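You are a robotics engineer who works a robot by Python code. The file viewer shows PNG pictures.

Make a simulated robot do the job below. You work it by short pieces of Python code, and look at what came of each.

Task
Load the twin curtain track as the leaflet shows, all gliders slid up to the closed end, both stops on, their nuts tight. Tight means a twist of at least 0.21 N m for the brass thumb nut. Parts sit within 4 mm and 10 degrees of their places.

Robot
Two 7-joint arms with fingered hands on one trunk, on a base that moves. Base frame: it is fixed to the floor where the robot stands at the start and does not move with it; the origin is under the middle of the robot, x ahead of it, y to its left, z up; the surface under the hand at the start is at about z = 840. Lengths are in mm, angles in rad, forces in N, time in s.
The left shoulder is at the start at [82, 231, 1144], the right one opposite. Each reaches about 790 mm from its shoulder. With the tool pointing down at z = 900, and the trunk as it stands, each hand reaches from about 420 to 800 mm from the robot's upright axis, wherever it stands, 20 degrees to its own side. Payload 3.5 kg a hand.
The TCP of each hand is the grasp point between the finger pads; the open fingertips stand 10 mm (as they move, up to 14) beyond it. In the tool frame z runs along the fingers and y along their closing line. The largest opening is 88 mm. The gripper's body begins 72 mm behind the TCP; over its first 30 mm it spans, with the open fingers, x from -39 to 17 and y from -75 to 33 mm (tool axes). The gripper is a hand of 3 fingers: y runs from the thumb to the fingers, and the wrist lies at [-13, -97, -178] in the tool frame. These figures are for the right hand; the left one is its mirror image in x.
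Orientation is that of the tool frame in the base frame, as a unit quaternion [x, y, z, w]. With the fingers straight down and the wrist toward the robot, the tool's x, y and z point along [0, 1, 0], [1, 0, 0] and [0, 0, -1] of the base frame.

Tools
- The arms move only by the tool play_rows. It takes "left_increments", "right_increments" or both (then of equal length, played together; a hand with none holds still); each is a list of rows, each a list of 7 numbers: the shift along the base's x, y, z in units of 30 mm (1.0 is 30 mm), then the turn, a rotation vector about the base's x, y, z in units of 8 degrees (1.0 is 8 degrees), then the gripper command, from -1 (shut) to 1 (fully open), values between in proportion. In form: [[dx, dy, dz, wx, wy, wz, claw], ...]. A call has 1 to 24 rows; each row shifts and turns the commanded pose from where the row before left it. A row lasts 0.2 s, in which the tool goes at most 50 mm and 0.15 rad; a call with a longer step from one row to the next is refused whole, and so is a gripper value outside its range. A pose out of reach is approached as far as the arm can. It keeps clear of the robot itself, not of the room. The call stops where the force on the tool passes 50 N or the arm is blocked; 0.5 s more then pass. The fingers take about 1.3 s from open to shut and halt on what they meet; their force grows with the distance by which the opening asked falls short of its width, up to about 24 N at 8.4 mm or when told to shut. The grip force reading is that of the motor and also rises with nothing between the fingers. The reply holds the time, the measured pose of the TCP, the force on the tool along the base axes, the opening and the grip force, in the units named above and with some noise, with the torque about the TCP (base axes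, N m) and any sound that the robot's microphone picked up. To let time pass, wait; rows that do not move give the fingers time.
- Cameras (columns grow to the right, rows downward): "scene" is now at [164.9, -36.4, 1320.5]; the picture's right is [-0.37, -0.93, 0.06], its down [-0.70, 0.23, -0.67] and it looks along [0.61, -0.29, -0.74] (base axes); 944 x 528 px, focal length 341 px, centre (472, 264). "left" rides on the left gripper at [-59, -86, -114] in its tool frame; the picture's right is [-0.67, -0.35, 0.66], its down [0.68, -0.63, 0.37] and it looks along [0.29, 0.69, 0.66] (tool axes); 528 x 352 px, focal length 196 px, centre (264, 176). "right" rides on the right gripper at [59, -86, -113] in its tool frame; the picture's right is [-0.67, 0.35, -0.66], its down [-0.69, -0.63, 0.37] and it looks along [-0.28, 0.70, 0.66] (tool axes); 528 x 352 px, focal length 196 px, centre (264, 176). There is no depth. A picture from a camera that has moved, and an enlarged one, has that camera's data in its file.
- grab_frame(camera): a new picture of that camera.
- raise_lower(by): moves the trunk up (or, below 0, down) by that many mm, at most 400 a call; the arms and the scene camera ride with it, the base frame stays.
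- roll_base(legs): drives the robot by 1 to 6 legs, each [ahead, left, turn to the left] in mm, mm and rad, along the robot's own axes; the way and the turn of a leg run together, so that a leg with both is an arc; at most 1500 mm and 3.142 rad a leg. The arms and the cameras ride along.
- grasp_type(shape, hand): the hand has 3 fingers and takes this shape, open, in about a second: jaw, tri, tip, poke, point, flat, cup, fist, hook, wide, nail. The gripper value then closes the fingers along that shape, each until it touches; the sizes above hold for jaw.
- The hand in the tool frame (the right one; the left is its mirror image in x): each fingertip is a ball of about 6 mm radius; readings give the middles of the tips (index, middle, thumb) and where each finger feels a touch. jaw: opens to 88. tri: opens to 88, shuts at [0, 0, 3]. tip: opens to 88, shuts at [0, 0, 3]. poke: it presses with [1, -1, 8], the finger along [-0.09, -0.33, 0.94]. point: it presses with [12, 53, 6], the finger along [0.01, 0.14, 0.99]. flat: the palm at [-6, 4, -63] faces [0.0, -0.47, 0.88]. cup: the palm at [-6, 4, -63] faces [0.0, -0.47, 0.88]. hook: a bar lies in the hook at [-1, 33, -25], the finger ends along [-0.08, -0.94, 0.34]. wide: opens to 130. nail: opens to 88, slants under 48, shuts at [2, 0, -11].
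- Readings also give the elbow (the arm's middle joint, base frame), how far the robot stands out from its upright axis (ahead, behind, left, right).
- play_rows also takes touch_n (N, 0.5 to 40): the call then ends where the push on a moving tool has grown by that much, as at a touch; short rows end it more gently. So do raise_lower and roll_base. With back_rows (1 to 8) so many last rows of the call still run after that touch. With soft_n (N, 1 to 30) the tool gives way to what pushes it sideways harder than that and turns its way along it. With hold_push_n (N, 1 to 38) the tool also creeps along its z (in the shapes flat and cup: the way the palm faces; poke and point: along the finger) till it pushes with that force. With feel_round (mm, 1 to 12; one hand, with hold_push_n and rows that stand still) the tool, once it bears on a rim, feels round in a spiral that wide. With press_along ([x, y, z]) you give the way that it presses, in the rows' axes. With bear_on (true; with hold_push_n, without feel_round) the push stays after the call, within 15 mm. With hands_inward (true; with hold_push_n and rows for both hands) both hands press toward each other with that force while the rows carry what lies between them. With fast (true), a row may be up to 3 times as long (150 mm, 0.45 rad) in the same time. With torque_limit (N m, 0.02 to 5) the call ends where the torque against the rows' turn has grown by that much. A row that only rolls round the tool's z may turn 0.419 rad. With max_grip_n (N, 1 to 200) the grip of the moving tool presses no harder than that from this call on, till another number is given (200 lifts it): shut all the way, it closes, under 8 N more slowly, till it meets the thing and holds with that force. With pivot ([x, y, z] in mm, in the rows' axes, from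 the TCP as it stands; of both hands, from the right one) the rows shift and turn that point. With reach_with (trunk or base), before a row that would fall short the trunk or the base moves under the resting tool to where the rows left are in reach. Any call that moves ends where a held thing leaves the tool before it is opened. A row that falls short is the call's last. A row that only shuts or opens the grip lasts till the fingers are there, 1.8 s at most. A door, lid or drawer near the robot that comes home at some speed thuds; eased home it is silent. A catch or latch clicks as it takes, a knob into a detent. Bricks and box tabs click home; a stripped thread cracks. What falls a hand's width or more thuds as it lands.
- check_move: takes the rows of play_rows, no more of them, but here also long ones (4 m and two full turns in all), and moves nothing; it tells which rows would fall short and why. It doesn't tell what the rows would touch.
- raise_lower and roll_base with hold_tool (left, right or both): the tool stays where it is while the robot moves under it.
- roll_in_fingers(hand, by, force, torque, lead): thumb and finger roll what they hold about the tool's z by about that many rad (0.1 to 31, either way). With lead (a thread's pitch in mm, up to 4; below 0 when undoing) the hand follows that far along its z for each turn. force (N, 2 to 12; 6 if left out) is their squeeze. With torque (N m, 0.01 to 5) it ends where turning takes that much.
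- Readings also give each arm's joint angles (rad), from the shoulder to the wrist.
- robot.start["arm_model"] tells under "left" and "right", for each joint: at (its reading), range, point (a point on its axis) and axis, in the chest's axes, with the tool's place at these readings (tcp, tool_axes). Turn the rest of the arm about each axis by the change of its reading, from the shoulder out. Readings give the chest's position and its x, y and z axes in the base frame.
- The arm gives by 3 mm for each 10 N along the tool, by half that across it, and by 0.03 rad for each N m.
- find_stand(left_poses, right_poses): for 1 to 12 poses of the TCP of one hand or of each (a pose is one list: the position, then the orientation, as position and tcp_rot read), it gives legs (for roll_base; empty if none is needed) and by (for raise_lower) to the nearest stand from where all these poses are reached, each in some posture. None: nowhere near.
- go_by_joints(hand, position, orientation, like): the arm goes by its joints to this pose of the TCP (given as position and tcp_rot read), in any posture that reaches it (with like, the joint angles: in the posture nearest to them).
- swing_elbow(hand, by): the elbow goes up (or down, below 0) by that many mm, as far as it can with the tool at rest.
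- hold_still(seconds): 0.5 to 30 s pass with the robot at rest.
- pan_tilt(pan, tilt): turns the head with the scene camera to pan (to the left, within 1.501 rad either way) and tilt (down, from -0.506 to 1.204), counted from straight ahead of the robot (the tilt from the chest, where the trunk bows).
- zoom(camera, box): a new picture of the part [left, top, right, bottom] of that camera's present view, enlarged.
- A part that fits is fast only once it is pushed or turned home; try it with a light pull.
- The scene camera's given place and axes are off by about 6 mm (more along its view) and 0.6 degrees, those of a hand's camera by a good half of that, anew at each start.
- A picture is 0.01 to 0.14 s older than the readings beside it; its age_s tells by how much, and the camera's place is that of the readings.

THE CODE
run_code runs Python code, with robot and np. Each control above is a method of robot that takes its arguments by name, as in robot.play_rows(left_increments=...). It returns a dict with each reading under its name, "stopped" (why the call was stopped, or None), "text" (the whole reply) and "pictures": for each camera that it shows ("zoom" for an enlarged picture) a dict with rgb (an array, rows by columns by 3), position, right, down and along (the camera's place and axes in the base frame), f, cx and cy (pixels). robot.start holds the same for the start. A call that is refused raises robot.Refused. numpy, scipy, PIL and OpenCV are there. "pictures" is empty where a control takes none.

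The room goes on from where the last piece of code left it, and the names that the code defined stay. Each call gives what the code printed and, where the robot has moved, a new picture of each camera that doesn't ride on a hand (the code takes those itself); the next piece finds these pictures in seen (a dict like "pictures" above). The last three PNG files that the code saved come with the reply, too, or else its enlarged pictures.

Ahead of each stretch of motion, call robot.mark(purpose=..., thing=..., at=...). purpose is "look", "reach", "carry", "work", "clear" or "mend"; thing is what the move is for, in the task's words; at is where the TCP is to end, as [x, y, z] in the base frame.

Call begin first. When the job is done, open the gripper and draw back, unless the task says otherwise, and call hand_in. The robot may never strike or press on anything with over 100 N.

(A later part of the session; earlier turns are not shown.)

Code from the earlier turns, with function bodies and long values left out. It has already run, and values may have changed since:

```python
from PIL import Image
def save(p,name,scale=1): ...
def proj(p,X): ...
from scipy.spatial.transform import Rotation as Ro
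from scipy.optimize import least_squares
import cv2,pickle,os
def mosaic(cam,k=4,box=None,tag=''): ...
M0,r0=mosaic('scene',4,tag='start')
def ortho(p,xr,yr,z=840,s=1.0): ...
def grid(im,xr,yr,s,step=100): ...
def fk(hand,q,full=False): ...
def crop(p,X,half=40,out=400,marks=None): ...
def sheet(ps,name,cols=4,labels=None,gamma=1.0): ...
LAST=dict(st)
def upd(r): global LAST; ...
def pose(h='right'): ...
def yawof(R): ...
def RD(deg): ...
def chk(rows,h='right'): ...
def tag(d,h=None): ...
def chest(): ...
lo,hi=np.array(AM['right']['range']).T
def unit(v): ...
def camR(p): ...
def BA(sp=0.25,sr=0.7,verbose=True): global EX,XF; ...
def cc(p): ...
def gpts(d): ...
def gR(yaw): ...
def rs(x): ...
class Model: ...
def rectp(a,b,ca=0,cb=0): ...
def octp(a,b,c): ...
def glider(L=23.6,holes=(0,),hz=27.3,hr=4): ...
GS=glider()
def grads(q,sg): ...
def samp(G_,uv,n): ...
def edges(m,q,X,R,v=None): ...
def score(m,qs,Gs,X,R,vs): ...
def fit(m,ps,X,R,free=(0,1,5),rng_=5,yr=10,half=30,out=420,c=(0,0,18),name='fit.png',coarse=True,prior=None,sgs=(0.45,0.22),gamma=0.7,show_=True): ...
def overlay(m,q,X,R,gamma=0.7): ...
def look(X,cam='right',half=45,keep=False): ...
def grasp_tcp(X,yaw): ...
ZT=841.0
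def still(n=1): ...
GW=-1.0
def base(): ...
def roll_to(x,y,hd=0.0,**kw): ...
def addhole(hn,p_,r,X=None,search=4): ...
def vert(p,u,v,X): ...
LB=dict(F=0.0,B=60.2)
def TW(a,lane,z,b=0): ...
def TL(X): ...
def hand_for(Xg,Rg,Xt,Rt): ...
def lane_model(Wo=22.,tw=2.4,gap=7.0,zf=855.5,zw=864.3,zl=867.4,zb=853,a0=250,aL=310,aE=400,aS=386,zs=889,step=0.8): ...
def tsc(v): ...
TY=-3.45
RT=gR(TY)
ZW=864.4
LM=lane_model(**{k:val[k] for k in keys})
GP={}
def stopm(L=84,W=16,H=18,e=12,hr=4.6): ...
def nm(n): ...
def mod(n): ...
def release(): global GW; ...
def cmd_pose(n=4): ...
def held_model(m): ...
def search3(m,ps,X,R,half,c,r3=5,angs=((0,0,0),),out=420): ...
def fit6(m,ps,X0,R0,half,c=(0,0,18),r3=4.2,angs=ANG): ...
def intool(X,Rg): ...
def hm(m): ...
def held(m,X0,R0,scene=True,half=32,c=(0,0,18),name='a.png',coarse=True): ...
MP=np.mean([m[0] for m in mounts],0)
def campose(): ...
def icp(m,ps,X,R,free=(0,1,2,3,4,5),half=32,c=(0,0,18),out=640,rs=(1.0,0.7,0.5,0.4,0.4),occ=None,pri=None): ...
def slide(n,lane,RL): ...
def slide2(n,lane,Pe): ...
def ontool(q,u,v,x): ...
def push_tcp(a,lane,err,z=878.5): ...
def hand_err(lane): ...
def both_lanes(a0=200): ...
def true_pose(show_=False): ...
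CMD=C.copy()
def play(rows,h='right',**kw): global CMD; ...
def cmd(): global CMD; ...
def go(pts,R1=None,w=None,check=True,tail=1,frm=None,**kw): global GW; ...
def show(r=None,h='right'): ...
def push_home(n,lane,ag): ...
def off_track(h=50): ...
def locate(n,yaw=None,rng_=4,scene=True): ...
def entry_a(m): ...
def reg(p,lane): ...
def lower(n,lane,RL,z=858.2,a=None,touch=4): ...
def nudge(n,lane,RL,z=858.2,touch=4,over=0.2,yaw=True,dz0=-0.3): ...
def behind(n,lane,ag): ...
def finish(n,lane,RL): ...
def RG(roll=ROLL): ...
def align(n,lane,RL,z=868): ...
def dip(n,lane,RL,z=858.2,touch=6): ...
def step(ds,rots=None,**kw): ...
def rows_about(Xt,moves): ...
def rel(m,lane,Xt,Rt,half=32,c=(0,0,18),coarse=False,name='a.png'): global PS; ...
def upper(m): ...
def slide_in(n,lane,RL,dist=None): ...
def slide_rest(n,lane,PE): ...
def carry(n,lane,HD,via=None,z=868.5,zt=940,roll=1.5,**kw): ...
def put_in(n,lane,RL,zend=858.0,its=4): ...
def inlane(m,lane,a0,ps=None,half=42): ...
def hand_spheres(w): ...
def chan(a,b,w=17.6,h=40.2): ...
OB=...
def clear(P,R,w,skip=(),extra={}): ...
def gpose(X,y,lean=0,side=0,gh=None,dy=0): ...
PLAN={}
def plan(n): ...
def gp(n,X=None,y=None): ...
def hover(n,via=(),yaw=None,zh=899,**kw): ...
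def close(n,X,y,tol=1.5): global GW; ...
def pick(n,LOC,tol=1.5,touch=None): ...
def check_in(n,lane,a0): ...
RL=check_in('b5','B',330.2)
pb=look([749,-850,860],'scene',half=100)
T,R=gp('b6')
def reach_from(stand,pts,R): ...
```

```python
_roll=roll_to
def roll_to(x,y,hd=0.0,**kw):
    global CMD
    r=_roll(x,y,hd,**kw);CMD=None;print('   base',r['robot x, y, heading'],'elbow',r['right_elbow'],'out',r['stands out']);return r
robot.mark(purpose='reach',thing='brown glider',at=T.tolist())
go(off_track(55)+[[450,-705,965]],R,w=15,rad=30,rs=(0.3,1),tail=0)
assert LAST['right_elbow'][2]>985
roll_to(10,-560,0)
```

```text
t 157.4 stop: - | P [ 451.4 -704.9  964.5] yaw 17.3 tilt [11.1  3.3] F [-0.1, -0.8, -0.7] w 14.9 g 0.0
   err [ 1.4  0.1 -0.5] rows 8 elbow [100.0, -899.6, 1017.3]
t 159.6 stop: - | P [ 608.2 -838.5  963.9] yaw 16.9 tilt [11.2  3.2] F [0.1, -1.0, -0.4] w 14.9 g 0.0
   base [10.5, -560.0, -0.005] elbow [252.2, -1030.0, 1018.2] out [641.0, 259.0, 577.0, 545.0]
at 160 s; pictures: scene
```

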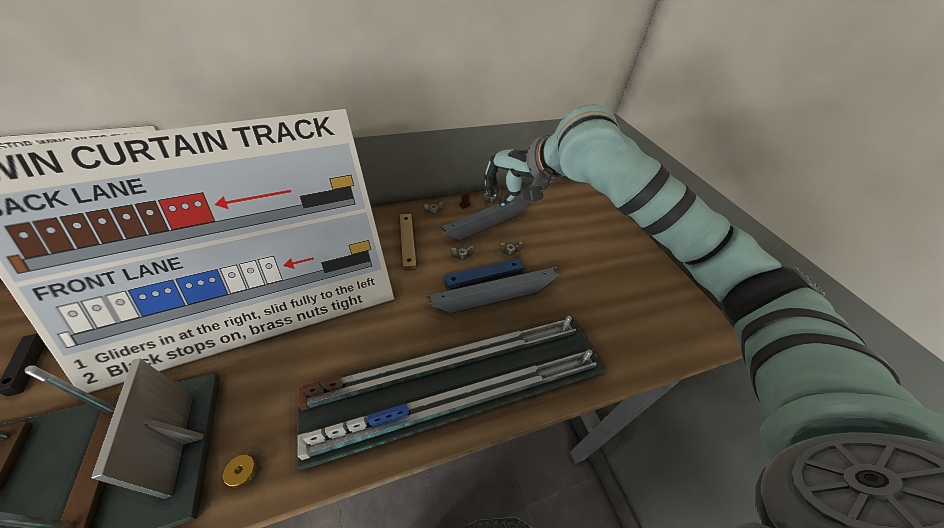

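```python
X,R_,sc,o=fit(GS,[look(GP['b6'][0]+[0,0,18],'scene',half=35),cc(M0)],GP['b6'][0],gR(GP['b6'][1]),rng_=3,yr=5,name='b.png');print(X,yawof(R_),sc);GP['b6']=(X,yawof(R_))
TOP=tag(mosaic('scene',4,box=[236,264,708,528])[0])
T,R=gp('b6')
LOC=hover('b6',via=[np.r_[T[:2]+[-8,0],935]],rad=40,vmax=30);print(LAST['right_joint angles'])
```

```text
[ 750.02 -839.52  841.  ] 17.517085960775365 0.2831613619119124
clearance (5.9, 'wall', 34) at hover (5.9, 'wall', 34)
t 162.4 stop: - | P [ 748.3 -838.1  898.5] yaw 17.5 tilt [11.2  3.8] F [0.0, -0.2, -0.5] w 14.9 g 0.0
   err [-0.96 -0.23 -0.5 ] rows 9 elbow [340.2, -930.5, 1017.8]
b6 hand  [ 750.57 -839.18  839.04] from cmd [ 751.75 -839.91  840.14] 15.8 0.24 0.10 moved [0.55 0.34]
b6 scene [ 749.57 -839.33  841.  ] 18.0 0.27
[1.127, 0.695, -0.426, 0.972, 1.265, -1.068, 0.175]
at 162 s; pictures: scene, b.png, a.png
```

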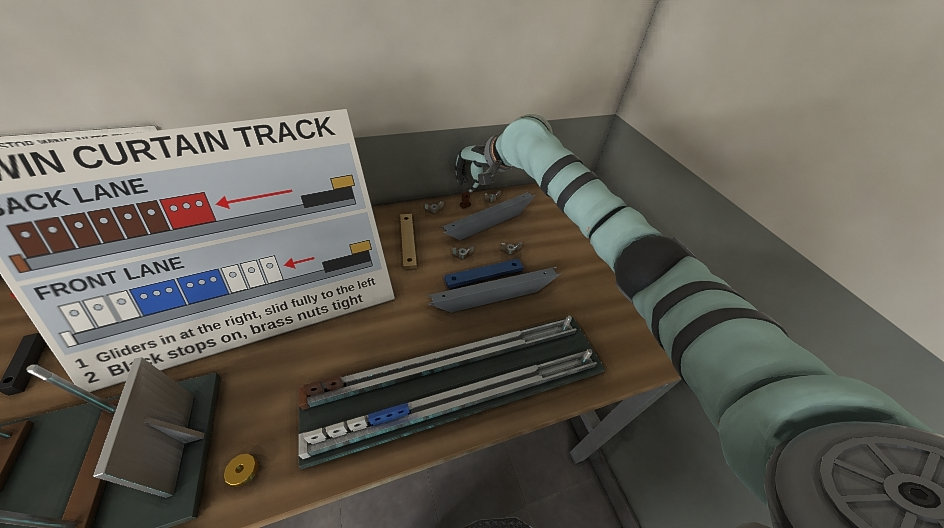

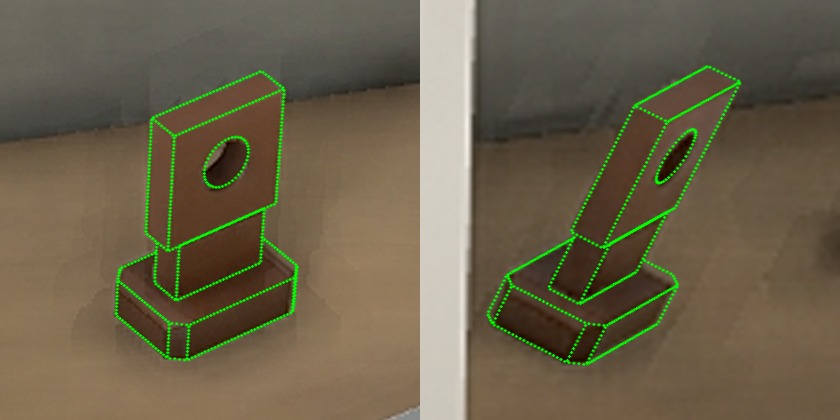

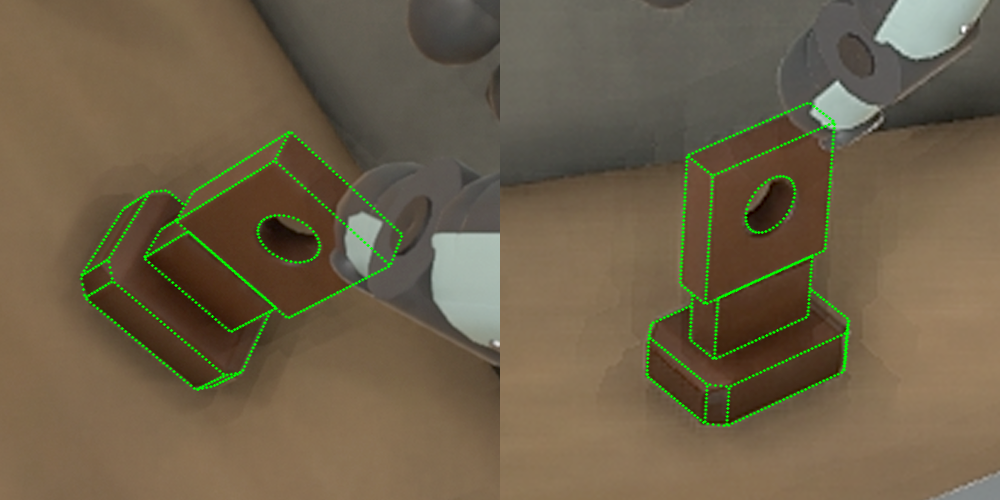

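```python
def remeasure(n,HD):
    m=mod(n);h=32 if m is GS else 42;K,R,_=campose();X0=K+R@HD[0];R0=R@HD[1]
    ps=[look(X0+R0@[0,0,18],half=h+4)];X,Rg,sc,ov=fit6(hm(m),ps,X0,R0,h,r3=3,angs=[(a,0,b) for a in(-8,-4,0,4,8) for b in (-8,-4,0,4,8)])
    X,Rg,rms,ov=icp(hm(m),ps,X,Rg,half=h);sheet(ov,'b.png',1)
    Xt=R.T@(X-K);Rt=R.T@Rg;d=unit(Xt+[0,0,-18]-MP);Xt=Xt+d*(np.clip(Xt[2],HD[0][2]-1.5,HD[0][2]+1.5)-Xt[2])/d[2]
    print('held now',Xt,np.degrees(Ro.from_matrix(np.diag([-1,1,-1.])@Rt).as_rotvec()),'score %.2f'%sc);return Xt,Rt
HD=pick('b6',(LOC[0],17.0,LOC[2]),touch=3)
if HD is not None:
    robot.mark(purpose='carry',thing='brown glider to the back lane',at=TW(331,'B',881).tolist())
    P=cmd();go([P+[-4,0,75],[620,-870,965]],RD(TY),rad=40,rs=(0.35,1),tail=0)
    roll_to(-160,-470,0);HD=remeasure('b6',HD)
```

```text
t 164.6 stop: - | P [ 750.4 -837.4  864.9] yaw 17.3 tilt [11.4  3.5] F [0.2, 0.4, -0.3] w 14.9 g 0.0
   err [ 0.52  0.42 -0.62] rows 5 elbow [341.1, -920.2, 1004.8]
off in tool axes [ 0.92 -0.57 -0.54] score 0.24
t 166.1 stop: - | P [ 750.3 -837.1  865.3] yaw 17.3 tilt [11.4  3.5] F [0.0, 0.4, 1.1] w 1.6 g 7.6
   > right_mean force: [-0.06, -0.15, 0.52]
   > right_touch: [[5.0, 0.4, 3.9], [-9.5, 1.2, 3.1], [-0.9, -4.2, 2.6]]
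held, score 0.24
    in tool [-0.05 -5.69 20.94] [-6.11  0.04  0.74]
t 168.0 stop: - | P [ 620.2 -870.1  967.1] yaw -3.7 tilt [ 0.3 -0.2] F [0.5, -0.3, -0.6] w 0.6 g 7.7
   > right_touch: [[4.3, 0.9, 2.7], [-10.6, 1.4, 3.1], [-0.4, -4.2, 2.2]]
   err [ 0.2 -0.1  2.1] rows 8 elbow [286.6, -1012.0, 1044.8]
t 170.0 stop: - | P [ 452.5 -774.2  967.8] yaw -3.4 tilt [ 0.3 -0.3] F [1.1, 0.8, 0.2] w 1.6 g 7.2
   > right_touch: [[5.3, 1.3, 2.6], [-9.4, 0.5, 2.7], [0.1, -4.2, 3.9]]
   base [-159.9, -465.6, 0.004] elbow [122.2, -919.2, 1046.0] out [649.0, 234.0, 578.0, 527.0]
held now [-0.26 -3.94 22.03] [-3.8   0.96  2.37] score 0.28
at 170 s; pictures: scene, a.png, b.png
```

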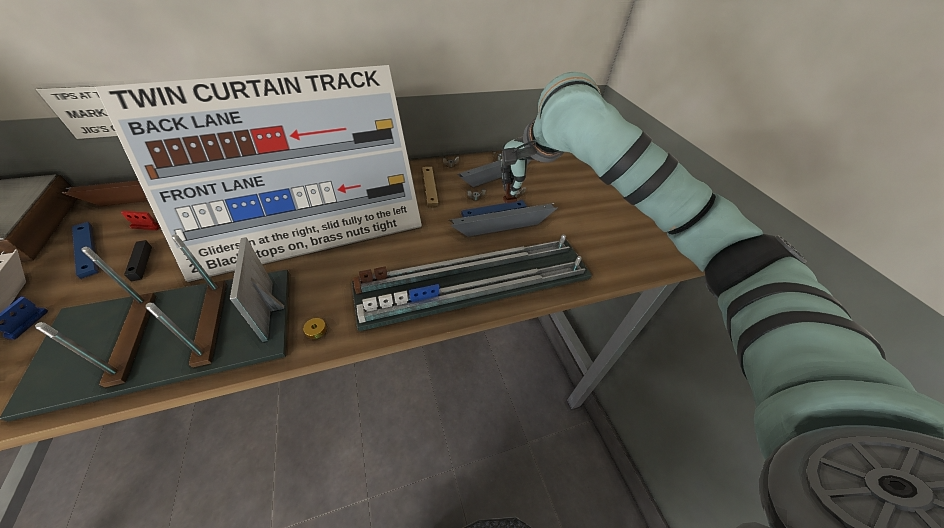

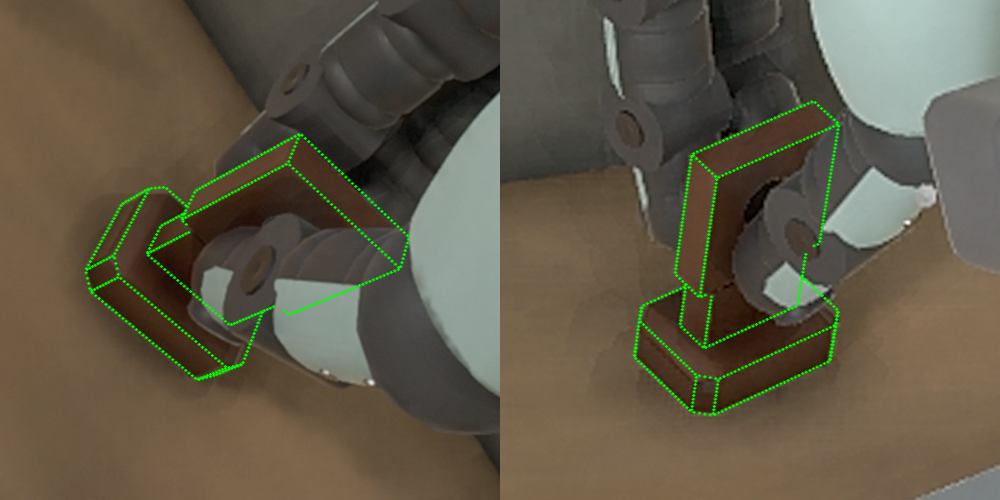

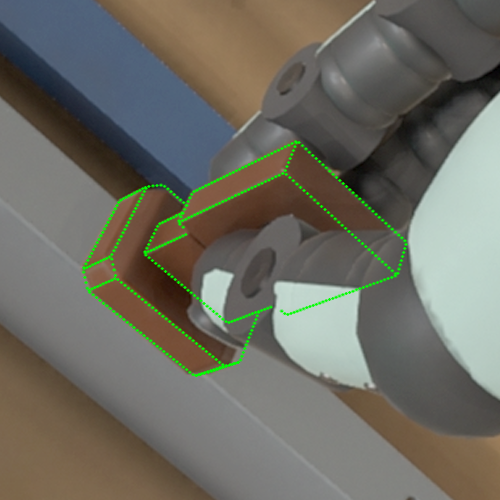

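```python
def rim_fit(m,lane,a0,ps):
    res=[];mm=hm(m);half=32 if m is GS else 42
    for b in (-1.2,0,1.2):
      for z in (862.5,864.3):
        for ro in (-4,0,4):
            X,Rg,rms,ov=icp(mm,ps,TW(a0,lane,z,b),RG(ro),half=half,occ=(LM,TW(0,lane,0),RT),rs=(1.0,0.8,0.6,0.5,0.4));qs=[crop(p_,X+[0,0,18],half,500) for p_ in ps]
            res.append((score(mm,qs,[grads(q,2) for q in qs],X,Rg,[mm.vis(Rg.T@(q['position']-X)) for q in qs]),X,Rg,ov))
    sc,X,Rg,ov=max(res,key=lambda r:r[0]);sheet(ov,'a.png',2);L=TL(X)-[0,LB[lane],0];rv=np.degrees(Ro.from_matrix(RT.T@Rg).as_rotvec());print('at rim',L,rv,'%.2f'%sc)
    return (*intool(X,Rg),L,rv)
def lane_views(m,lane,X0):
    half=32 if m is GS else 42;ps=[]
    for cam in ('right','scene'):
        pl=look(TW(335,lane,862),cam,half=55);q,d,o=reg(pl,lane)
        pg=look(X0+[0,0,18],cam,half=half+4) if cam=='right' else dict(pl);pg['position']=pg['position']-RT@d;ps.append(pg)
    return ps
def put_in(n,lane,RL,zend=858.0,its=3):
    m=mod(n);hl=9.8 if m is GS else 23.8;half=32 if m is GS else 42
    for it in range(its):
        Xt,Rt,L,rv=RL;miss=abs(L[1])+abs(np.radians(rv[2]))*hl
        low=L[2]-8*abs(np.radians(rv[0]))-hl*abs(np.radians(rv[1]))
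        cor=np.zeros(3)
        if abs(np.radians(rv[2]))*hl>0.25: cor[2]=-rv[2]
        if abs(rv[1])>(5 if m is GS else 1.5): cor[1]=-rv[1]
        if abs(rv[0])>8: cor[0]=-rv[0]*0.7
        da=entry_a(m)-L[0];da=da if abs(da)>3.5 else 0
        if miss<(1.1 if L[2]<867.5 else 0.45) and not cor[:2].any() and abs(cor[2])<3:
            k=int(np.ceil((L[2]-zend)/3.2));mv=[([da,-L[1],0],cor)] if miss>0.2 else []
            r=play(rows_about(Xt,mv+[([0,0,(zend-L[2])/k],[0,0,0])]*k)+still(1),touch_n=3.5)
            if not r['stopped']:
                RL=check_in(n,lane,L[0]+da);return RL,RL[2][2]<860.8
            RL=rim_fit(m,lane,L[0]+da,lane_views(m,lane,TW(L[0],lane,864)));return RL,False
        dz=(ZW+1.2+(L[2]-low if not cor[:2].any() else 0.5))-L[2]
        if dz>0: mv=[([0,0,dz],[0,0,0]),([da,-L[1],0],cor)]
        else:
            k=max(1,int(np.ceil(np.abs(cor).max()/4)));mv=[([da/k,-L[1]/k,dz/(k+1)],cor/k)]*k+[([0,0,dz/(k+1)],[0,0,0])]
        play(rows_about(Xt,mv)+still(1),touch_n=2.5)
        RL=rel(m,lane,Xt,Rt,half=half)
    return RL,False
RL=carry('b6','B',HD,via=[],zt=925,rad=30,vmax=30,acc=10,rs=(0,0.7),roll=0)
RL,ok=put_in('b6','B',RL);print(ok)
if ok: finish('b6','B',RL)
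```

```text
t 172.0 stop: - | P [ 389.8 -815.6  892.6] yaw -5.8 tilt [ 3.3 -1.1] F [-0.6, 0.6, 0.1] w 1.6 g 7.8
   > right_mean force: [-0.16, -0.06, -0.29]
   > right_touch: [[5.0, 1.8, 3.5], [-10.0, 0.8, 2.7], [-0.3, -3.7, 2.8]]
   err [ 0.56 -1.76  1.87] rows 7 elbow [43.9, -964.1, 1013.3]
lane shift hand [0.26 0.29] scene [ 0.14 -0.16] | part a,b,z [332.17   1.14 868.83] rot [-1.51  0.36  0.24] score 0.25 rms 0.11
    in tool [ 0.3  -3.44 23.61] [-4.95  1.21  2.63]
t 172.8 stop: - | P [ 389.  -815.3  888.3] yaw -5.7 tilt [ 3.5 -1.1] F [0.5, -0.1, 0.0] w 2.2 g 7.2
   > right_touch: [[4.2, 0.9, 3.7], [-9.1, 0.8, 3.7], [0.3, -3.6, 2.7]]
lane shift hand [-0.38  0.33] scene [ 0.29 -0.11] | part a,b,z [331.82   0.42 865.57] rot [-0.97 -0.2  -0.59] score 0.24 rms 0.11
    in tool [ 0.39 -3.35 22.56] [-4.56  0.63  1.65]
t 174.8 stop: - | P [ 387.  -814.6  880.3] yaw -5.7 tilt [ 3.5 -1.1] F [0.7, 0.1, -0.8] w 2.2 g 7.0
   > right_touch: [[4.7, 0.9, 3.7], [-9.4, 1.5, 3.3], [0.3, -4.0, 2.5]]
in lane [  0.15 331.12  -0.6  857.7    0.  ] -> [330.8   -1.38 857.3 ] [-2.47  0.83  0.94] rms 0.12
    in tool [ 0.84 -3.15 22.84] [-6.07  1.68  3.16]
True
t 176.0 stop: - | P [ 388.9 -814.2  880.5] yaw -5.7 tilt [ 3.5 -1.1] F [0.8, -1.1, 0.6] w 16.6 g 0.0
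   > right_mean force: [0.15, 0.0, -0.31]
t 177.3 stop: - | P [ 371.  -838.6  881.8] yaw -3.6 tilt [0.5 5. ] F [-0.2, 0.2, 0.4] w 17.0 g 0.0
   err [-0.39 -1.05  0.73] rows 5 elbow [13.4, -982.5, 1024.0]
stands at [331.96  -0.31 856.9 ] 0.25
t 179.6 stop: - | P [ 373.  -801.5  882.8] yaw -3.1 tilt [0.5 5. ] F [-0.6, 0.1, 0.6] w 17.0 g 0.0
   err [-0.57 -0.18  1.73] rows 9 elbow [29.4, -970.9, 1015.5]
t 183.2 stop: - | P [ 387.3 -569.1  881.7] yaw -3.9 tilt [-0.2  5. ] F [0.3, 0.7, -0.8] w 17.0 g 0.1
   err [-0.29 -0.36  0.63] rows 13 elbow [157.6, -831.1, 973.5]
t 184.9 stop: stopped in row 5 (right hand): the force on the tool changed by as much as was asked; the  | P [ 387.9 -560.4  882.1] yaw -3.4 tilt [0.5 5. ] F [-0.1, -2.6, 0.3] w 17.5 g 0.1
   > right_touch: [[10.4, 15.0, 1.6], -, -]
   err [-0.36 -2.64  1.03] rows 5 elbow [156.3, -827.0, 971.4]
ball at [ 72.54  60.31 879.58] expected 75.9
at 185 s; pictures: scene, b.png, a.png
```

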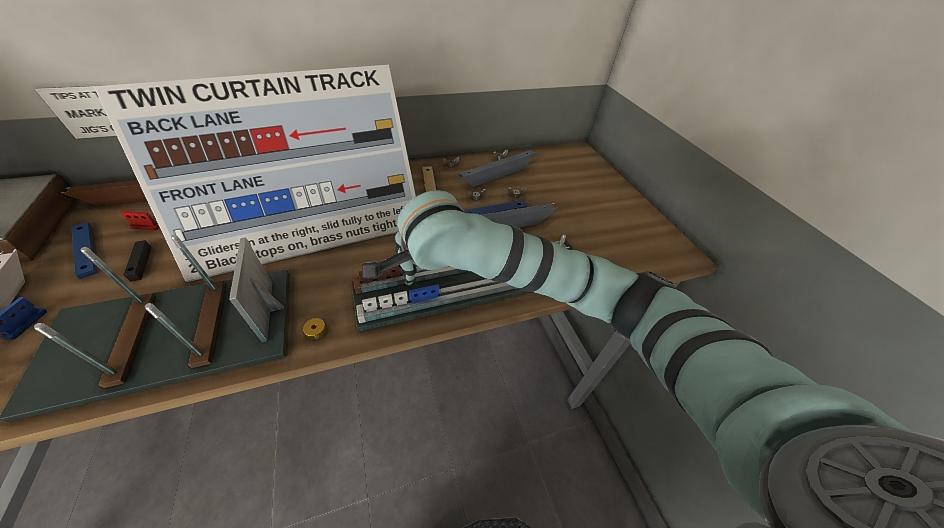

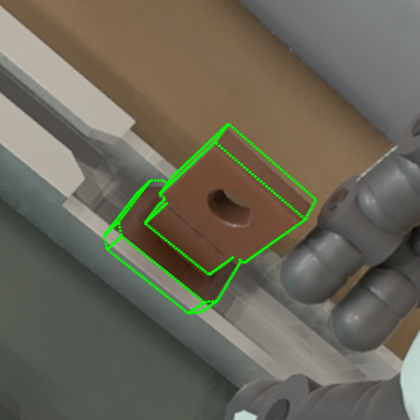

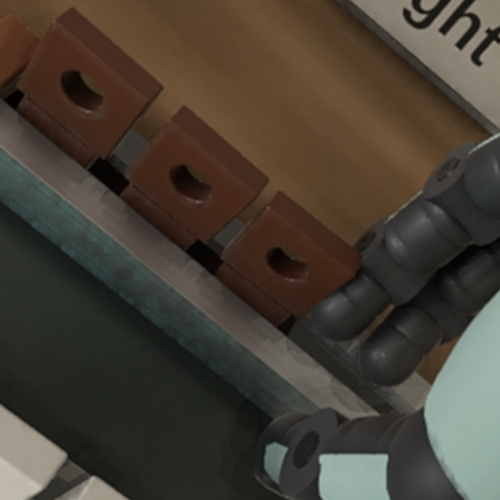

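```python
OB['stud3']=([478,-272,908],0,[4,4,67]);OB['stud4']=([358,-265,908],0,[4,4,67])
CH0=(np.array([25.5,0,1121.5]),Ro.from_euler('y',0.1735).as_matrix())
def ik_el(P,R,stand,ez,q0=None):
    Rz=Ro.from_euler('z',stand[2],degrees=True).as_matrix();CP=Rz@CH0[0]+[stand[0],stand[1],0];CA=Rz@CH0[1]
    q0=np.array([1.1,0.7,-0.8,1.7,1.2,-1.6,1.2]) if q0 is None else q0
    def f(q):
        p,T,pts,_=fk('right',q,True);return np.r_[CP+CA@p-P,300*Ro.from_matrix(R@(CA@T).T).as_rotvec(),((CP+CA@pts[3])[2]-ez)*0.2]
    s=least_squares(f,np.clip(q0,lo+.01,hi-.01),bounds=(lo,hi),max_nfev=40);q=s.x;pts=fk('right',q,True)[2]@CA.T+CP
    return q,np.linalg.norm(s.fun[:6]),np.minimum(q-lo,hi-q).min(),pts
def arm_clear(pts):
    S=np.array([[*(pts[a]*(1-u)+pts[b]*u),r_] for a,b,r_ in((1,3,62),(3,5,56)) for u in np.linspace(0,1,12)]);best=(1e9,'')
    for n,(c,yw,h) in OB.items():
        q=np.abs((S[:,:3]-c)@Ro.from_euler('z',yw,degrees=True).as_matrix())-h;d=np.linalg.norm(q.clip(0),axis=1)+q.max(1).clip(None,0)-S[:,3]
        if d.min()<best[0]:best=(round(float(d.min())),n)
    return best
def eval_stand(T,R,stand,ezs=(970,1020,1080)):
    out=[]
    for ez in ezs:
        q,e,m,pts=ik_el(T,R,stand,ez);out.append('ez%d: e%.0f m%.2f q4 %.1f %s'%(pts[3][2],e,m,q[3],arm_clear(pts)))
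    return ' | '.join(out)
PLAN['bl1']=dict(w=14);PLAN['w3']=dict(w=13,lean=5);PLAN['w1']=dict(w=13,lean=-3)
GP['w1']=(GP['w1'][0],88.2)
for n,stands in dict(bl1=[(-100,-30,0),(-60,-100,15),(-80,100,0)],w3=[(-160,-30,0),(-130,-150,15)],w2=[(-160,180,0),(-130,0,25)],b3=[(-180,250,0),(-160,60,20)],w1=[(50,330,0),(30,150,25),(50,50,35)],red=[(20,50,0),(20,-20,0),(30,150,0)]).items():
    T,R=gp(n);print(n,T.round(),clear(T,R,plan(n)['w'],skip=('table',)))
    for s_ in stands: print('   ',s_,eval_stand(T,R,s_))
```

```text
bl1 [501.  -4. 865.] (5.1, 'ch1', 12)
    (-100, -30, 0) ez970: e0 m0.62 q4 1.2 (-21, 'stud2') | ez1020: e0 m0.83 q4 1.2 (6, 'stud2') | ez1080: e0 m0.94 q4 1.2 (31, 'stud2')
    (-60, -100, 15) ez970: e0 m0.90 q4 1.6 (-46, 'plate') | ez1019: e0 m0.89 q4 1.6 (3, 'plate') | ez1080: e0 m0.89 q4 1.6 (28, 'stud1')
    (-80, 100, 0) ez970: e0 m1.01 q4 1.5 (-21, 'stud2') | ez1020: e0 m1.04 q4 1.5 (3, 'stud2') | ez1080: e0 m0.99 q4 1.5 (28, 'stud2')
w3 [400.   6. 865.] (5.4, 'ch1', 11)
    (-160, -30, 0) ez970: e0 m0.82 q4 1.5 (10, 'stud2') | ez1020: e0 m0.96 q4 1.5 (13, 'stud2') | ez1080: e0 m1.01 q4 1.5 (21, 'stud2')
    (-130, -150, 15) ez969: e0 m0.86 q4 1.7 (-4, 'stud2') | ez1019: e0 m0.85 q4 1.7 (4, 'stud2') | ez1080: e0 m0.84 q4 1.7 (14, 'stud2')
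w2 [373. 191. 865.] (5.4, 'ch2', 48)
    (-160, 180, 0) ez969: e0 m0.79 q4 1.7 (67, 'table') | ez1020: e0 m0.79 q4 1.7 (111, 'stud2') | ez1079: e0 m0.78 q4 1.7 (119, 'ch2')
    (-130, 0, 25) ez970: e0 m0.58 q4 1.7 (16, 'stud2') | ez1020: e0 m0.70 q4 1.7 (8, 'stud2') | ez1080: e0 m0.63 q4 1.7 (53, 'stud2')
b3 [370. 130. 865.] (6.8, 'ch2', 50)
    (-180, 250, 0) ez969: e0 m0.60 q4 1.8 (67, 'table') | ez1020: e0 m0.70 q4 1.8 (117, 'table') | ez1080: e0 m0.66 q4 1.8 (120, 'ch2')
    (-160, 60, 20) ez884: e4 m0.00 q4 1.8 (-19, 'table') | ez1020: e0 m0.05 q4 1.8 (33, 'stud2') | ez1080: e0 m0.08 q4 1.8 (64, 'stud2')
w1 [636. 267. 865.] (5.7, 'ch3', 50)
    (50, 330, 0) ez970: e0 m0.69 q4 1.1 (28, 'ch1') | ez1020: e0 m0.88 q4 1.1 (78, 'ch1') | ez1079: e0 m0.60 q4 1.1 (101, 'box')
    (30, 150, 25) ez970: e0 m0.98 q4 1.3 (49, 'ch1') | ez1020: e0 m1.04 q4 1.3 (53, 'stud1') | ez1079: e0 m0.85 q4 1.4 (82, 'stud1')
    (50, 50, 35) ez970: e0 m1.01 q4 1.4 (38, 'stud1') | ez1020: e0 m1.12 q4 1.4 (36, 'stud1') | ez1079: e0 m1.00 q4 1.4 (73, 'stud1')
red [ 700. -116.  865.] (92.7, 'box', 66)
    (20, 50, 0) ez970: e0 m0.73 q4 1.2 (-26, 'stud1') | ez1019: e0 m0.95 q4 1.2 (-15, 'stud4') | ez1080: e0 m1.08 q4 1.2 (31, 'stud1')
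    (20, -20, 0) ez969: e0 m0.48 q4 1.0 (-26, 'stud1') | ez1020: e0 m0.77 q4 1.1 (-11, 'stud4') | ez1080: e0 m0.90 q4 1.1 (32, 'stud1')
    (30, 150, 0) ez970: e0 m0.97 q4 1.3 (-38, 'stud2') | ez1019: e0 m1.17 q4 1.3 (-6, 'stud4') | ez1080: e0 m1.20 q4 1.3 (29, 'stud1')
at 185 s; pictures: none, as the robot has not moved
```

```python
A_ST=(-160,-466,0)
def arm_now():
    CP,CA=chest();pts=fk('right',LAST['right_joint angles'],True)[2]@CA.T+CP;return arm_clear(pts)
def to_stand(n,stand,zt=1030,pre=None,back=25):
    """lift from the track into the pose that will lie over the part once the base is at its stand, and roll there"""
    T,R=gp(n);b=base();Rz=Ro.from_euler('z',b[2]-np.radians(stand[2])).as_matrix()
    Tr=Rz@(np.r_[T[:2],zt]-[stand[0],stand[1],0])+[b[0],b[1],0];Tr[0]=min(Tr[0]-back,470)
    robot.mark(purpose='reach',thing=nm(n),at=T.tolist())
    go((off_track(60) if pre is None else pre)+[Tr],Rz@R,w=plan(n)['w'],rad=45,rs=(0.25,1),tail=0,acc=12)
    roll_to(*stand)
to_stand('bl1',(-100,30,0));print(LAST['right_joint angles'],arm_now())
```

```text
t 188.4 stop: - | P [ 414.5 -496.7 1030.2] yaw 61.8 tilt [-0.1  0. ] F [-0.3, -0.1, 0.3] w 15.9 g 0.0
   err [-1.5   0.37  0.2 ] rows 15 elbow [212.0, -768.4, 1060.6]
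t 191.7 stop: - | P [ 477.5   -8.1 1029.5] yaw 61.3 tilt [-0.2  0.1] F [-0.6, 0.3, 0.3] w 15.9 g 0.0
   base [-93.3, 20.3, -0.006] elbow [275.2, -279.7, 1058.5] out [610.0, 238.0, 579.0, 374.0]
[1.358, 0.534, -0.506, 1.473, 1.812, -1.854, 0.476] (54, 'stud4')
at 192 s; pictures: scene
```

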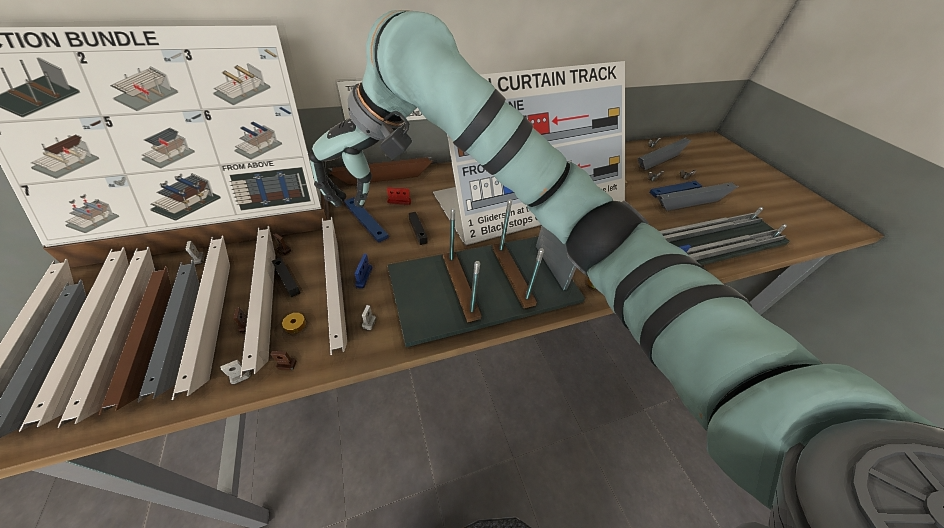

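```python
def swing(by):
    r=upd(robot.swing_elbow(hand='right',by=by));show(r);print('   elbow',r['right_elbow'],r['right_joint angles'])
swing(105)
T,R=gp('bl1');LOC=hover('bl1',via=[np.r_[T[:2],975]],rad=30);print(arm_now())
```

```text
t 192.9 stop: - | P [ 476.4   -8.9 1030.2] yaw 61.3 tilt [-0.2  0.1] F [-1.4, -0.1, -0.3] w 15.9 g 0.1
   elbow [268.3, -326.8, 1163.0] [1.663, 0.826, -1.11, 1.489, 2.026, -1.288, 0.305]
clearance (5.1, 'ch1', 12) at hover (22.7, 'ch1', 1)
t 195.0 stop: - | P [500.2  -3.7 898.5] yaw 61.9 tilt [ 0.1 -0.3] F [-0.2, -0.1, -1.5] w 15.9 g 0.1
   err [-0.47  0.07 -0.5 ] rows 8 elbow [270.1, -310.6, 1087.0]
bl1 hand  [503.33  -3.85 837.95] from cmd [505.13  -2.91 837.94] 61.9 0.29 0.11 moved [1.27 1.12]
bl1 scene [502.53  -4.97 841.  ] 61.9 0.32
(54, 'stud2')
at 195 s; pictures: scene, a.png
```

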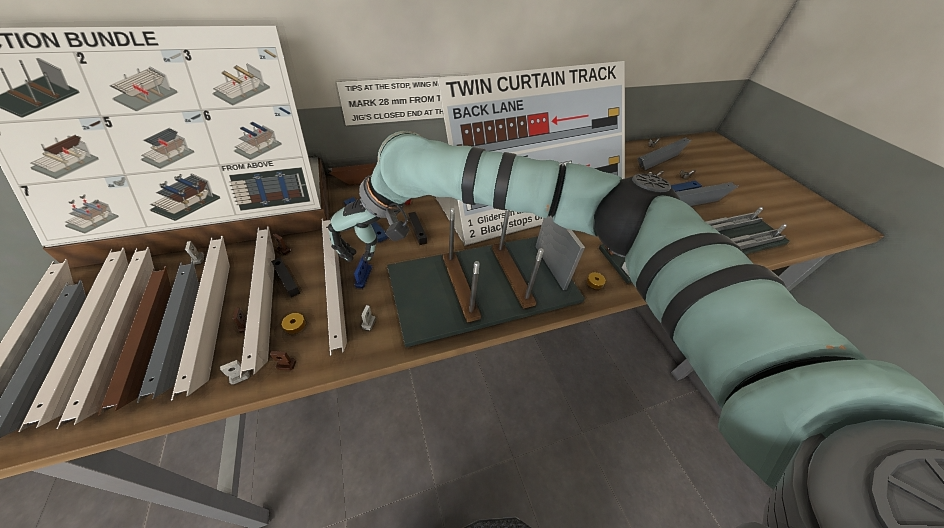

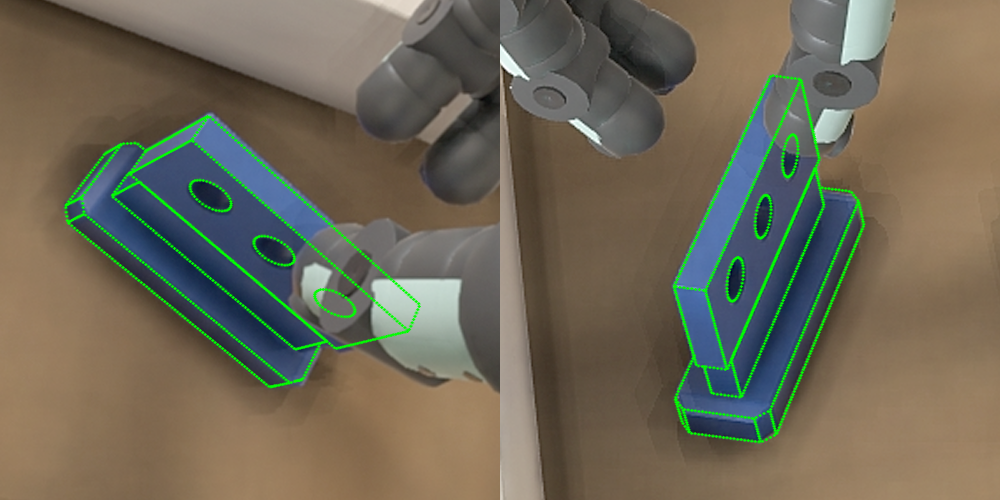

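```python
K,Rk,_=campose();K=(K+pose()[0]+cmd())/3
q=crop(look(K+[0,0,28],'scene',half=60),K+[0,0,28],60,900);S=hand_spheres(LAST['right_width'])
for s_ in S[[0,6,13,20,21,27,34,41,42,48,55,62]]:
    X=K+Rk@s_[:3];uv=proj(q,X);cv2.circle(q['rgb'],(int(uv[0]),int(uv[1])),int(s_[3]*q['f']/((X-q['position'])@q['along'])),(255,0,0),1)
sheet([q],'c.png',1,gamma=0.7)
def locate(n,yaw=None,rng_=4,scene=True):
    X0,y0=GP[n];y0=y0 if yaw is None else yaw;m=mod(n);h=32 if m is GS else 42
    p=look(X0+[0,0,18],half=h+6)
    X,R,sc,o1=fit(m,[p],X0,gR(y0),rng_=rng_,yr=5,half=h,show_=False)
    X,R,rms,o1=icp(m,[p],X,R,free=(0,1,5),half=h)
    K,Rk,_=campose();d=cmd()-K;ray_=unit(X+[0,0,18]-p['position']);Xc=X+d;Xc-=ray_*(Xc[2]-ZT)/ray_[2]
    print(n,'hand ',X,'from cmd',Xc,'%.1f'%yawof(R),'%.2f %.2f'%(sc,rms),'moved',(X-X0)[:2])
    X2,R2,sc2,o2=fit(m,[look(X0+[0,0,18],'scene',half=h)],X,R,rng_=2,yr=0,half=h,show_=False,out=500);print(n,'scene',X2,'%.1f'%yawof(R2),'%.2f'%sc2);o1+=o2
    sheet(o1,'a.png',2)
    y=yawof(R);y+=360*round((y0-y)/360);est=[X,Xc]
    if sc2>0.24 and np.linalg.norm(X2-X)<3: est.append(X2)
    if np.linalg.norm(X0-X)<3: est.append(X0);y=(y+y0)/2
    return np.r_[np.mean(est,0)[:2],ZT],y,sc
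LOC=locate('bl1');HD=pick('bl1',LOC,touch=3);print(arm_now())
```

```text
bl1 hand  [501.85  -4.79 841.  ] from cmd [503.65  -3.85 841.  ] 62.6 0.29 0.15 moved [-0.21  0.19]
bl1 scene [502.53  -4.97 841.  ] 61.8 0.32
t 197.0 stop: - | P [501.4  -2.8 863.8] yaw 61.8 tilt [0.2 0.2] F [0.0, -0.5, -0.4] w 15.9 g 0.1
   err [ 0.28  0.65 -1.2 ] rows 5 elbow [271.3, -306.8, 1066.4]
off in tool axes [-0.59  0.69 -0.71] score 0.26
t 198.5 stop: - | P [501.3  -2.6 864.2] yaw 61.8 tilt [0.2 0.3] F [0.2, -0.3, 0.9] w 1.1 g 8.1
   > right_mean force: [0.0, 0.25, 0.31]
   > right_touch: [[6.4, 1.4, 4.2], [-9.2, 2.4, 3.6], [-0.5, -4.2, 1.6]]
held, score 0.30
    in tool [-0.36 -3.57 22.18] [-2.47  0.64 -1.04]
(26, 'stud2')
at 198 s; pictures: scene, c.png, a.png
```

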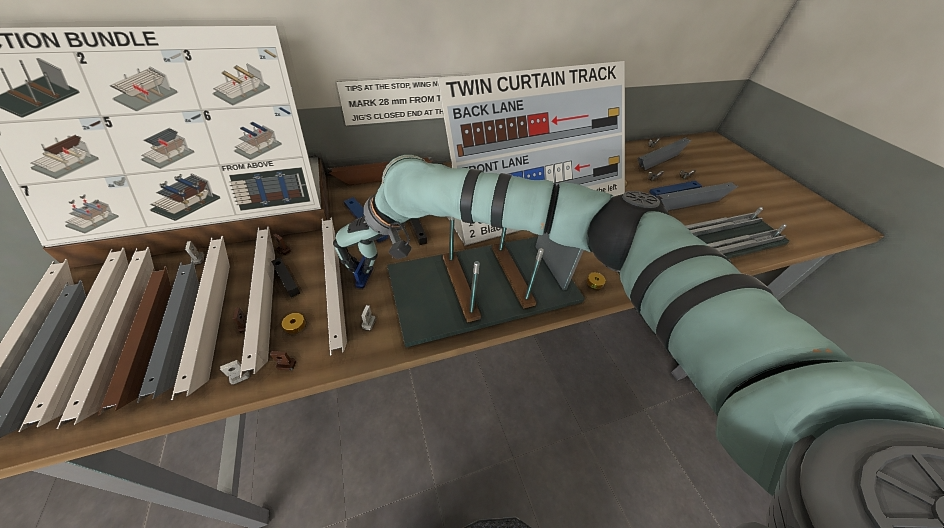

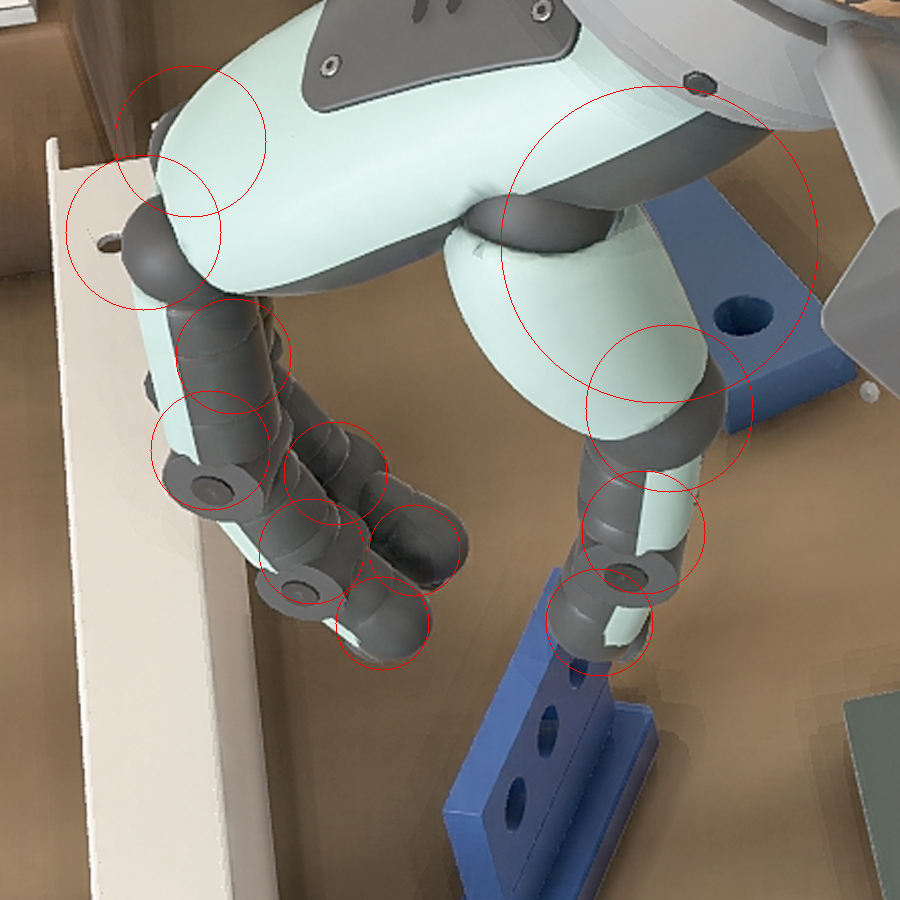

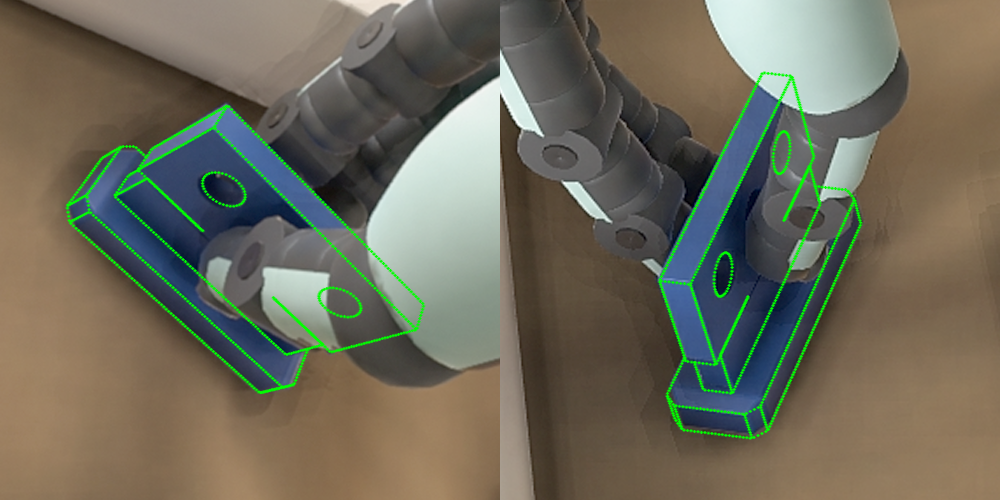

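```python
def to_track(n,lane,HD,zt=1035,yawT=None,relp=(520,-170)):
    robot.mark(purpose='carry',thing=nm(n)+' to the '+('front' if lane=='F' else 'back')+' lane',at=TW(entry_a(mod(n)),lane,881).tolist())
    P=cmd();b=base();Rz=Ro.from_euler('z',b[2]).as_matrix();Tr=Rz@[*relp,zt]+[b[0],b[1],0]
    go([np.r_[P[:2],zt-15],Tr],Rz@RD(TY if yawT is None else yawT),rad=45,rs=(0.2,1),tail=0,acc=10)
    roll_to(*A_ST);return remeasure(n,HD)
HD=to_track('bl1','F',HD)
RL=carry('bl1','F',HD,via=[],zt=925,rad=40,vmax=38,acc=10,rs=(0,0.7),roll=0)
```

```text
t 202.0 stop: - | P [ 424.9 -152.9 1035.2] yaw -3.8 tilt [-0.2  0.3] F [-0.4, -0.2, -0.9] w 2.4 g 7.5
   > right_touch: [[6.4, 2.8, 2.9], [-8.5, 0.9, 3.5], [-0.1, -3.0, 2.6]]
   err [-0.77  0.12  0.2 ] rows 15 elbow [191.8, -417.1, 1229.9]
t 205.3 stop: - | P [ 360.9 -634.2 1035.1] yaw -3.3 tilt [-0.3  0.3] F [-0.7, -0.5, 0.1] w 0.7 g 7.1
   > right_touch: [[6.7, 1.6, 3.0], [-8.7, 0.4, 3.2], [0.8, -3.8, 3.1]]
   base [-161.4, -463.6, 0.002] elbow [128.3, -896.7, 1225.3] out [561.0, 233.0, 577.0, 503.0]
held now [-1.33 -3.27 21.76] [-1.72  0.41 -3.96] score 0.33
t 208.2 stop: - | P [ 327.7 -822.5  891.3] yaw 0.3 tilt [ 1.8 -0.5] F [-0.6, -0.3, -0.4] w 0.7 g 7.3
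   > right_mean force: [0.2, 0.06, -0.25]
   > right_touch: [[6.0, 1.5, 3.7], [-9.5, -0.1, 3.0], [1.0, -4.2, 2.9]]
   err [-0.76 -0.48  0.96] rows 11 elbow [6.7, -985.7, 1184.1]
lane shift hand [0.09 0.16] scene [0.22 0.2 ] | part a,b,z [344.76   0.24 868.19] rot [-0.84  0.22 -0.02] score 0.32 rms 0.12
    in tool [-1.61 -2.38 23.06] [-2.63  0.68 -3.79]
at 208 s; pictures: scene, b.png, a.png
```

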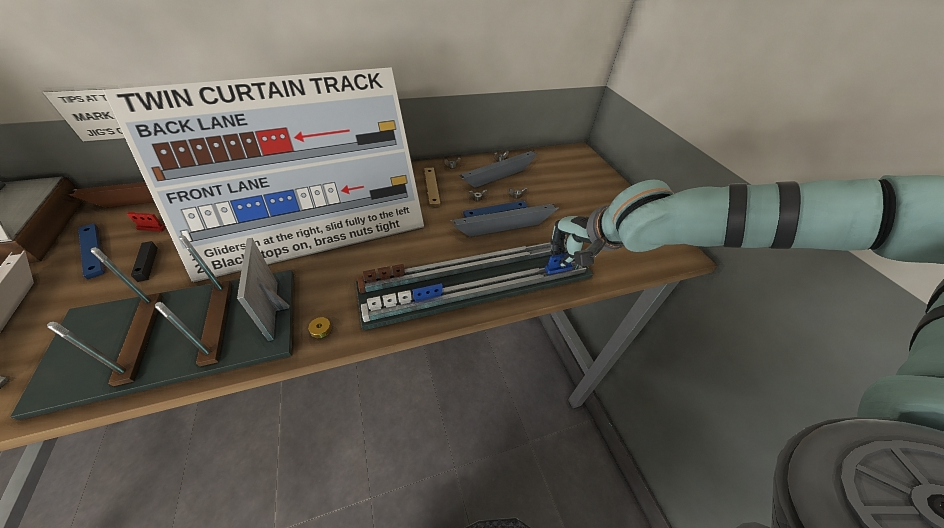

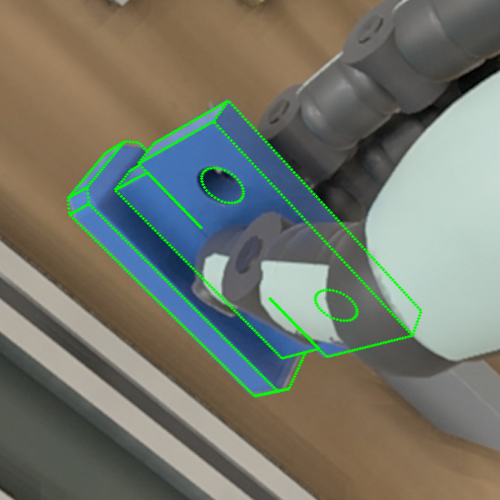

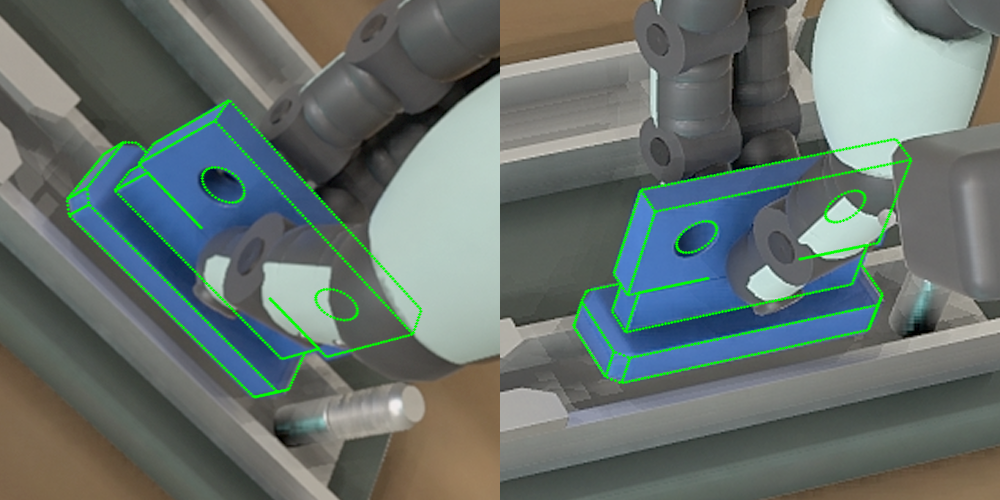

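```python
RL,ok=put_in('bl1','F',RL,zend=857.6);print(ok,LAST['right_joint angles'])
```

```text
t 209.6 stop: stopped in row 5 (right hand): the force on the tool changed by as much as was asked; the  | P [ 327.2 -822.3  886.1] yaw 0.3 tilt [ 1.9 -0.4] F [-0.2, 0.0, 0.4] w 2.5 g 8.0
   > right_touch: [[4.6, 1.8, 2.6], [-8.7, 1.2, 3.5], [0.5, -4.1, 2.3]]
at rim [344.15   0.16 865.69] [0.08 0.34 2.  ] 0.51
    in tool [-1.26 -1.87 20.37] [-1.78  0.72 -1.78]
False [1.272, 1.698, -1.433, 2.115, 1.103, -0.834, 1.353]
at 210 s; pictures: scene, a.png
```

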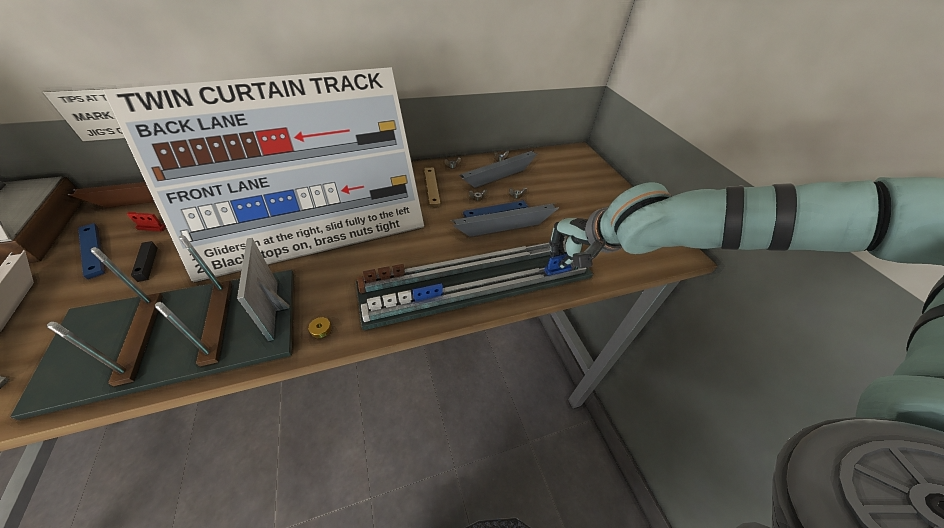

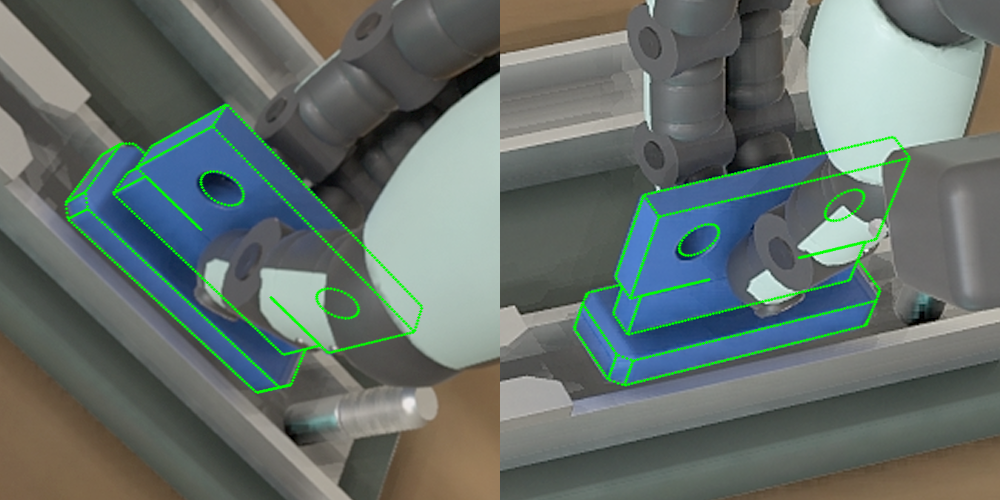

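```python
RL,ok=put_in('bl1','F',RL,zend=857.6);print(ok,LAST['right_joint angles'])
```

```text
t 210.8 stop: stopped in row 3 (right hand): the force on the tool changed by as much as was asked; the  | P [ 326.7 -821.4  886.4] yaw -1.6 tilt [ 1.6 -0.5] F [0.7, 1.9, 2.2] w 2.2 g 7.5
   > right_touch: [[5.4, 1.6, 3.7], [-9.0, 0.5, 2.5], [-0.3, -4.0, 1.9]]
at rim [344.49   1.15 864.32] [3.32 0.27 0.55] 0.49
    in tool [-2.52 -0.28 22.1 ] [ 1.69  0.67 -1.29]
False [1.267, 1.695, -1.428, 2.126, 1.091, -0.869, 1.41]
at 211 s; pictures: scene, a.png
```

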